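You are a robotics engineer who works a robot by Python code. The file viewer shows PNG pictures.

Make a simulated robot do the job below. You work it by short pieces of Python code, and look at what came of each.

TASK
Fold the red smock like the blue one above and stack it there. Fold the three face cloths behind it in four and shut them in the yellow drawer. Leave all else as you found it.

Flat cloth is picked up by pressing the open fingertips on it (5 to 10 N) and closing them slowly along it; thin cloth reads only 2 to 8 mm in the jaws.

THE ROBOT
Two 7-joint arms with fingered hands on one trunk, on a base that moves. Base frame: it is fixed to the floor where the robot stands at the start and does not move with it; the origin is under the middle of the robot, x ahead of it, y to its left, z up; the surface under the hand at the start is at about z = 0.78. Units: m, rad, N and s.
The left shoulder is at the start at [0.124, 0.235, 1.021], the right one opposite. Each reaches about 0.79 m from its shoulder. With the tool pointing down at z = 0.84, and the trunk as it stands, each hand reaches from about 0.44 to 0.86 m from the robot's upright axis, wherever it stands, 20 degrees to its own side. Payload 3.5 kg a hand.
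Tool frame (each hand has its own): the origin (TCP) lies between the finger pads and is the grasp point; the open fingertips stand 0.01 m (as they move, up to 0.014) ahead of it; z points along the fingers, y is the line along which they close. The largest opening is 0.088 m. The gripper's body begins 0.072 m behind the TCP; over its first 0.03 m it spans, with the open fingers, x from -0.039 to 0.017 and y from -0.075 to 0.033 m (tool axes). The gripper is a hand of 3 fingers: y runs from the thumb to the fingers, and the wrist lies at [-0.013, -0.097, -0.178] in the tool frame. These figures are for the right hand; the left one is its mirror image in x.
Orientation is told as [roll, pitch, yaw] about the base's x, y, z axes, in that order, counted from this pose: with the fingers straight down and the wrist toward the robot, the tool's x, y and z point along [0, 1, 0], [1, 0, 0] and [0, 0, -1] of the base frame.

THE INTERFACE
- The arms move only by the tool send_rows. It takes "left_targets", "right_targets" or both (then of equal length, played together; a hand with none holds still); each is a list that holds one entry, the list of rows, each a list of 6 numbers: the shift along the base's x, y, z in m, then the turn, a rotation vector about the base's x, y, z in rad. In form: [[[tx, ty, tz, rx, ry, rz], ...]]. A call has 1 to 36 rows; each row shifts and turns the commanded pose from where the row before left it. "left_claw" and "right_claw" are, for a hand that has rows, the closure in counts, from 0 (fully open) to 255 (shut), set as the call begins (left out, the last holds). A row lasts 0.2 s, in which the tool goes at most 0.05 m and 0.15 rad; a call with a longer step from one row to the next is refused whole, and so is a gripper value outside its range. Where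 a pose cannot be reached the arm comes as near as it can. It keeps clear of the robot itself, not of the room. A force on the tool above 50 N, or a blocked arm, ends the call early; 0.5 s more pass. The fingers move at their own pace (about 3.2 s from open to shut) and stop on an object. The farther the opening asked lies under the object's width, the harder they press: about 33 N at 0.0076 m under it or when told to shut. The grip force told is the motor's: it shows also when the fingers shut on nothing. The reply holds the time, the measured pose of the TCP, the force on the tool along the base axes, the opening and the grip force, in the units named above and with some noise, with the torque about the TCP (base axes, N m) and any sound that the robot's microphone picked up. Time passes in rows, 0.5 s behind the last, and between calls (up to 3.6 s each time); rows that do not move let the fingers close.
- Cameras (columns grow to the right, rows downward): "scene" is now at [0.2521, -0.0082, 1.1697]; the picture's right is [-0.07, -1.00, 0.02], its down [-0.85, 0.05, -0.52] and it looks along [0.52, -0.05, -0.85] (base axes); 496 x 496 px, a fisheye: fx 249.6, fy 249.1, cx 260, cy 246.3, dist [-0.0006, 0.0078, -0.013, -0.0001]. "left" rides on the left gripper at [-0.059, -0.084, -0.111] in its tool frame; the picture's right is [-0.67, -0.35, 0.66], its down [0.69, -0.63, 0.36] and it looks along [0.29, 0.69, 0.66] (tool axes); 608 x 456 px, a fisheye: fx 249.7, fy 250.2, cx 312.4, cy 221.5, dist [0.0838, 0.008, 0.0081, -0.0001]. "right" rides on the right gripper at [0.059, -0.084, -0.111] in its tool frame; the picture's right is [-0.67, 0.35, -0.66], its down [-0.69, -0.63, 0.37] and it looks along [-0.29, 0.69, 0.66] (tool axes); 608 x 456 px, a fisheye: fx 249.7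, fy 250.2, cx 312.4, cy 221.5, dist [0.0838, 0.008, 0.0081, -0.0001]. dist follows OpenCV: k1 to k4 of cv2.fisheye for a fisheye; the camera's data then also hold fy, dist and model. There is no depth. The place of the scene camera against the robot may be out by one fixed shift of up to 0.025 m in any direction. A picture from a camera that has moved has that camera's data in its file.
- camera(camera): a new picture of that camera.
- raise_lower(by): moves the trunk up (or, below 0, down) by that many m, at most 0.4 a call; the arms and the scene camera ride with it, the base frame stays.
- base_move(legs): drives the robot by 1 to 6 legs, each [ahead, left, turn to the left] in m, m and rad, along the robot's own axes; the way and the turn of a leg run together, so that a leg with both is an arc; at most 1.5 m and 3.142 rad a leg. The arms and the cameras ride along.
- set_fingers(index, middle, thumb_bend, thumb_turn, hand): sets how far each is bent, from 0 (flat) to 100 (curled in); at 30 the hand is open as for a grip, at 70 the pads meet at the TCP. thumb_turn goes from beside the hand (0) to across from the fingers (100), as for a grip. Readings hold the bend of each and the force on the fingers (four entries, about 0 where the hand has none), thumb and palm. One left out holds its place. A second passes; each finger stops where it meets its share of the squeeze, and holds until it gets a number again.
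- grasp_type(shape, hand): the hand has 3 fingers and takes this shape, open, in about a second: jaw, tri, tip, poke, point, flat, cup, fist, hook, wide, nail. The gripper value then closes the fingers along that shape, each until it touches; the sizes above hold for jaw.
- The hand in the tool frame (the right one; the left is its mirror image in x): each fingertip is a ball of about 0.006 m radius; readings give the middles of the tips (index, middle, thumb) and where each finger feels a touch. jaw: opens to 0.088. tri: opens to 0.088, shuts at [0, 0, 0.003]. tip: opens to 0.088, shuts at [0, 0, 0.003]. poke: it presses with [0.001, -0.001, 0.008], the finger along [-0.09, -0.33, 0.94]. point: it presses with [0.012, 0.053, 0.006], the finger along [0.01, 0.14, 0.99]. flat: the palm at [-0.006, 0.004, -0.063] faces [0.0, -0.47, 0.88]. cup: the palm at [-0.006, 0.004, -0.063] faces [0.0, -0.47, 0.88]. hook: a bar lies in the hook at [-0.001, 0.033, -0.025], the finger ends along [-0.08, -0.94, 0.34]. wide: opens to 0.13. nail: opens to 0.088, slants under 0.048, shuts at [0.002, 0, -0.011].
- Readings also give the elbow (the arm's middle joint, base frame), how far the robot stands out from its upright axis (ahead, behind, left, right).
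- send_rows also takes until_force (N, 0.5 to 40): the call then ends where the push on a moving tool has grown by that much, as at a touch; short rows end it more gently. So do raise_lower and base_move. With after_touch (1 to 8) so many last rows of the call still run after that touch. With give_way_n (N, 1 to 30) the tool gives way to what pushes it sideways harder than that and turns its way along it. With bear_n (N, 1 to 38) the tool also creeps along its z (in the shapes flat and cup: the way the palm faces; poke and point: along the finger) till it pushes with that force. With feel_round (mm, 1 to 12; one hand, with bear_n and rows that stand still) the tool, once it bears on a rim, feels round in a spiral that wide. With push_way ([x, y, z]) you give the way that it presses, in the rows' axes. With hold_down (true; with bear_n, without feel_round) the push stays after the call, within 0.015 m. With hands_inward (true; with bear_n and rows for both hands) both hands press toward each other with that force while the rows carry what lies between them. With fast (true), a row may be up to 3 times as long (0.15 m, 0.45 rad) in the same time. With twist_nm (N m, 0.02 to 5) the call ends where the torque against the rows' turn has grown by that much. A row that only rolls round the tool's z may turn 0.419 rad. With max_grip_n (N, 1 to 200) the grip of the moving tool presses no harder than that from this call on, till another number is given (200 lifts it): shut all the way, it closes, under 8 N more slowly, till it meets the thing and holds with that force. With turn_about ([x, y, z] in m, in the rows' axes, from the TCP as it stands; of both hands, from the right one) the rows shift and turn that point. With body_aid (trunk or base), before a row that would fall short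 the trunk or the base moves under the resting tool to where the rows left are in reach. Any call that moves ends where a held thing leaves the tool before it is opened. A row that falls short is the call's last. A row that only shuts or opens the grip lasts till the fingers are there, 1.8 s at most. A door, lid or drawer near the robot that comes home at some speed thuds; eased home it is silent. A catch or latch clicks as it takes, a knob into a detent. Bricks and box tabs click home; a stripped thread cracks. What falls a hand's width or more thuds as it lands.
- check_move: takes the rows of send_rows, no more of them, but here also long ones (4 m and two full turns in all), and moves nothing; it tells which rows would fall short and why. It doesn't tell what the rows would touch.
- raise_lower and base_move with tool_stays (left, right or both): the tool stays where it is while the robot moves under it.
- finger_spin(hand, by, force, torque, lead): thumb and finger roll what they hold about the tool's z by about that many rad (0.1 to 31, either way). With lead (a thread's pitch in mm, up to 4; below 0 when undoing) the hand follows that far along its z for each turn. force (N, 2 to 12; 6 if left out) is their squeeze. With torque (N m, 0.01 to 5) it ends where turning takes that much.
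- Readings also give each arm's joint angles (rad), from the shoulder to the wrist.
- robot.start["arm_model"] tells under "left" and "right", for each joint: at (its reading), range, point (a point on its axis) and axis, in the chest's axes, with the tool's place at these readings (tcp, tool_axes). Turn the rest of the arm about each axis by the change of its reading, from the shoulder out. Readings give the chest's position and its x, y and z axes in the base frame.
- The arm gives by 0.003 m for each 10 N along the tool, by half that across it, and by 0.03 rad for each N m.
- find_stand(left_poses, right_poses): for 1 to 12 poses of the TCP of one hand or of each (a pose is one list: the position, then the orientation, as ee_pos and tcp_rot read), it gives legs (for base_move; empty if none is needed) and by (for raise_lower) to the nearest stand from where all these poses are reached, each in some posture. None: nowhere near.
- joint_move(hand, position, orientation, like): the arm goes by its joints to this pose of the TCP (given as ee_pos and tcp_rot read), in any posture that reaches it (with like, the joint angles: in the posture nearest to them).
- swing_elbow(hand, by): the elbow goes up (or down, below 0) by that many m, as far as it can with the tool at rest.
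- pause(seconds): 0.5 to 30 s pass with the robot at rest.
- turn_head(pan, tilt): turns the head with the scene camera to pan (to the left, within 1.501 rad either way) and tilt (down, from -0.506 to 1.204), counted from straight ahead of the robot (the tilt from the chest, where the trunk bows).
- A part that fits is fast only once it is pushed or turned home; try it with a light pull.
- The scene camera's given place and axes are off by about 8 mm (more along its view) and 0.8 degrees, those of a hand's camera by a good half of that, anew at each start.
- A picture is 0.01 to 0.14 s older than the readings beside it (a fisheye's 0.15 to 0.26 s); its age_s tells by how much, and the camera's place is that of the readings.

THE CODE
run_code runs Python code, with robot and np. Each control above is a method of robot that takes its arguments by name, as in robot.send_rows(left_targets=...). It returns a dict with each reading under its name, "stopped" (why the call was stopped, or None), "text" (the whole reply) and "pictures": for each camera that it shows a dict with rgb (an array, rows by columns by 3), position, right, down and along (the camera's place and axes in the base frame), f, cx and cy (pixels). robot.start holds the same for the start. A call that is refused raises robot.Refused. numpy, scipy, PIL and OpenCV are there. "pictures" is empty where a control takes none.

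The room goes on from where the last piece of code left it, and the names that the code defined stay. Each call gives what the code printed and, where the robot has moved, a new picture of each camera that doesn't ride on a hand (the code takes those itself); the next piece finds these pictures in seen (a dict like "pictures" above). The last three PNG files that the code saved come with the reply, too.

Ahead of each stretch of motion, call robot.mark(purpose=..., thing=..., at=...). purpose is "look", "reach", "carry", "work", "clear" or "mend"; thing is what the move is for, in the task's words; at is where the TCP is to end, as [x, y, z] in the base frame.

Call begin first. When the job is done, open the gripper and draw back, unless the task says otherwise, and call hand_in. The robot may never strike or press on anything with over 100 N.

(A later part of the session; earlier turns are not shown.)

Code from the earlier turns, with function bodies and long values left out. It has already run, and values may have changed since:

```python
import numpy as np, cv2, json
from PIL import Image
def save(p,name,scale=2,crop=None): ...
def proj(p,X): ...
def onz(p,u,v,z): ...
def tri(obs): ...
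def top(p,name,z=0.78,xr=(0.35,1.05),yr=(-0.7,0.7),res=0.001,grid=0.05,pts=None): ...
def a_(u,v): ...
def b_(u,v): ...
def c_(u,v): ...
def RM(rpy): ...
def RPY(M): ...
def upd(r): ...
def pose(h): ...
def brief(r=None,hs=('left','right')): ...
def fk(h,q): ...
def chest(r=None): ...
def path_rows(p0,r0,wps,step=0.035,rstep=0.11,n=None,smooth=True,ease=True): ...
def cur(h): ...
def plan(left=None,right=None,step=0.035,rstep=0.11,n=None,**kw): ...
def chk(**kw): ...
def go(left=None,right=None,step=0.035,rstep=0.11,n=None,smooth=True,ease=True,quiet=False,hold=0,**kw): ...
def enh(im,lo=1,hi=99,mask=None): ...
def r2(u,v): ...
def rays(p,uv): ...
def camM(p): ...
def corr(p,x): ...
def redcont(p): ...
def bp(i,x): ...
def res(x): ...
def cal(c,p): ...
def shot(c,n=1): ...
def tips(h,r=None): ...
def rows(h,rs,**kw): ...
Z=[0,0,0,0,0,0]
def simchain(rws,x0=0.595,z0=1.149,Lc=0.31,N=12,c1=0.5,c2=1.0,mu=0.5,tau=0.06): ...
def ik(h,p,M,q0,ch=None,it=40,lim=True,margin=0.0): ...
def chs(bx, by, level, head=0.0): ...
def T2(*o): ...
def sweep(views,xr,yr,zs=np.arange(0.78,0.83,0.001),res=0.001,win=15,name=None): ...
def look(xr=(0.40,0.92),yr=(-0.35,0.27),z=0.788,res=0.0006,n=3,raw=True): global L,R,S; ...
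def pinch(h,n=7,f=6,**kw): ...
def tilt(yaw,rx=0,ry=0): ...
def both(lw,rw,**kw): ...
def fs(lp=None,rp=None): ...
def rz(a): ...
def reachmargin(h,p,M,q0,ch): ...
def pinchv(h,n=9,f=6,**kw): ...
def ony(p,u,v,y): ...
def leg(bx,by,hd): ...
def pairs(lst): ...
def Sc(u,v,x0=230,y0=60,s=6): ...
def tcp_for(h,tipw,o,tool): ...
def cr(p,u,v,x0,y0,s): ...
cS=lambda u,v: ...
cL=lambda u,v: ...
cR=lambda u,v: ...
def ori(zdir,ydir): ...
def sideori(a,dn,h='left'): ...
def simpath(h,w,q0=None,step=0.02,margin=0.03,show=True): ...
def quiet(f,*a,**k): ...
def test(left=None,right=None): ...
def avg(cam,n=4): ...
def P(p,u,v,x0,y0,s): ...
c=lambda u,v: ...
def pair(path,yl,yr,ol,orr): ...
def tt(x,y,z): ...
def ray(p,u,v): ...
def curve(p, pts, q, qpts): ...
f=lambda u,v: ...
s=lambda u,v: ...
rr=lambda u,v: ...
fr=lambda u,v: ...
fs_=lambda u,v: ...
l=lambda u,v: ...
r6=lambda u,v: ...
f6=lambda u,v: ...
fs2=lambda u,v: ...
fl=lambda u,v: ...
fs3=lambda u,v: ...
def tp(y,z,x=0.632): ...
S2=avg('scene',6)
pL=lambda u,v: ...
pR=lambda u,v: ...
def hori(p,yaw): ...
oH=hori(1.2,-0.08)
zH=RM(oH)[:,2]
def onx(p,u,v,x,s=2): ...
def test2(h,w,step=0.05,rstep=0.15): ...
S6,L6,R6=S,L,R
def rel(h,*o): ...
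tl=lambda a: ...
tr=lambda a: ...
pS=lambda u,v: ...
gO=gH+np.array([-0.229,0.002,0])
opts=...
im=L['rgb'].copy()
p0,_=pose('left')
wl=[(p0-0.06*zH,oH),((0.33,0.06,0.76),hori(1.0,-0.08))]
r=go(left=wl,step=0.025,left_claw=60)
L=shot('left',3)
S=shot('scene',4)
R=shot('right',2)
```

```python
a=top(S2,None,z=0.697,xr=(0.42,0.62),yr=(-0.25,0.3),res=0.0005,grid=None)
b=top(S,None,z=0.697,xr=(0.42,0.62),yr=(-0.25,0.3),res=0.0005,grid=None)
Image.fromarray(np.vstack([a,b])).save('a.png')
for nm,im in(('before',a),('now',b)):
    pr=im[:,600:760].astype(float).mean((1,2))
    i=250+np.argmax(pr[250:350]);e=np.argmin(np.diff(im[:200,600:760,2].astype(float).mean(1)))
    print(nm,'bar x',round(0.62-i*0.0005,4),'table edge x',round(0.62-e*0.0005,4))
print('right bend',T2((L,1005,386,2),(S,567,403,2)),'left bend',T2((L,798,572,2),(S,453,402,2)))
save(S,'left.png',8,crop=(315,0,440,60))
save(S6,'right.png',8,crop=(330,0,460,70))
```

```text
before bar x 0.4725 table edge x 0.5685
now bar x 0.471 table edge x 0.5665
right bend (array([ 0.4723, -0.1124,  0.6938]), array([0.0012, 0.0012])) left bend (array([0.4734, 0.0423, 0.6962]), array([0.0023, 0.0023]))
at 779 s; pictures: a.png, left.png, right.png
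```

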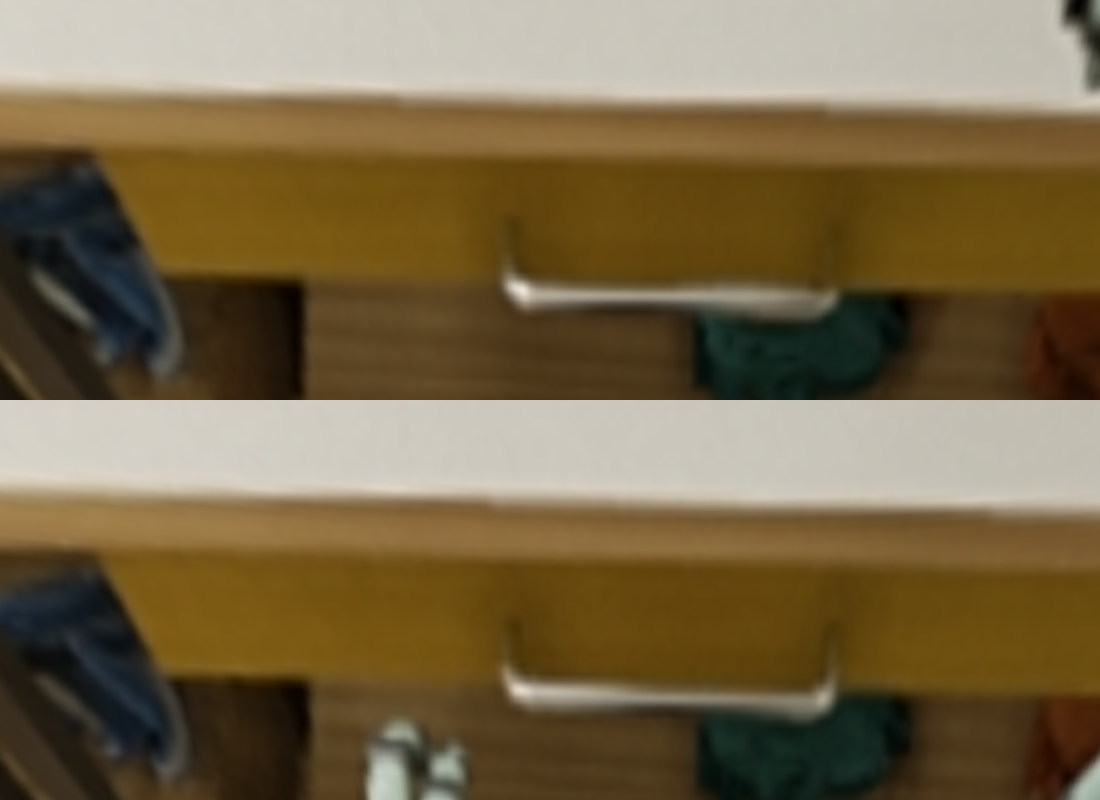

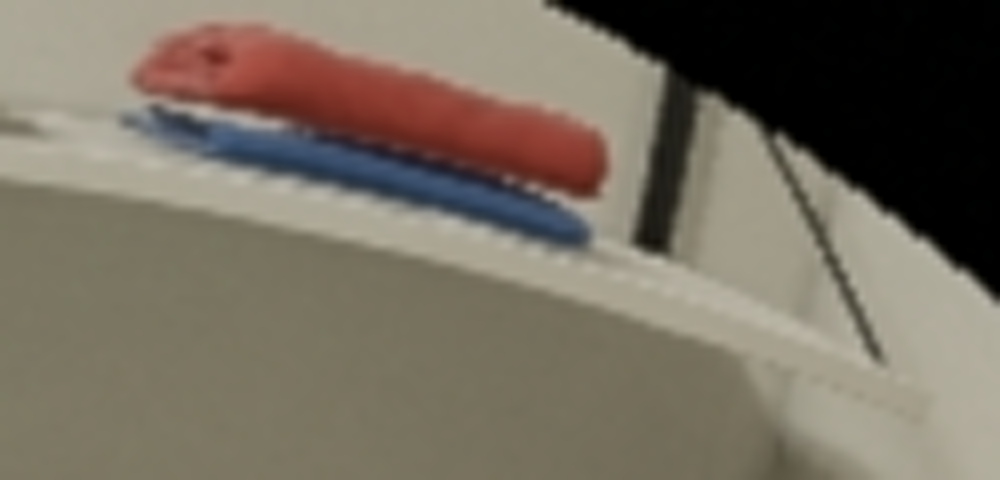

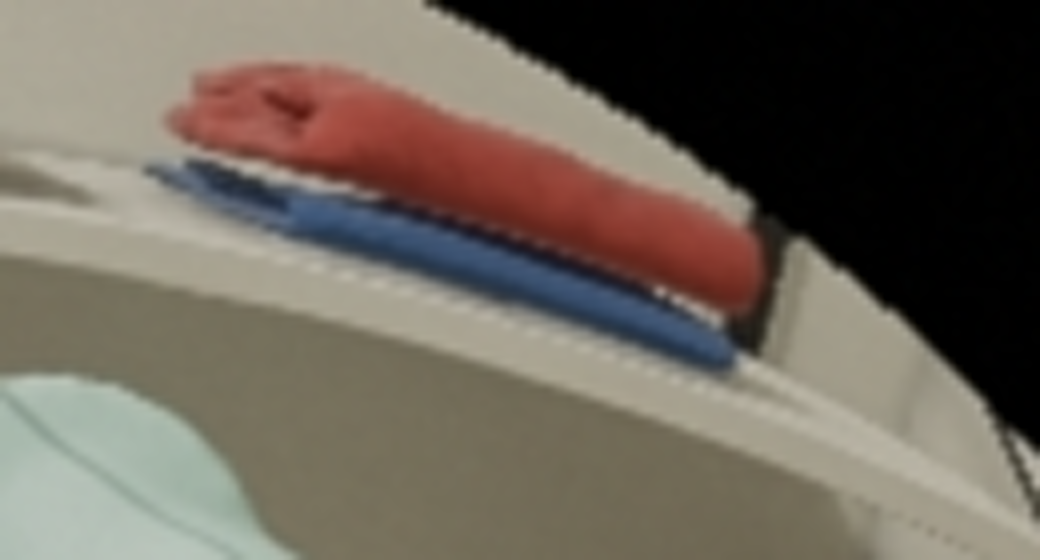

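Request:
hand_in()

```text
Handed in.
```

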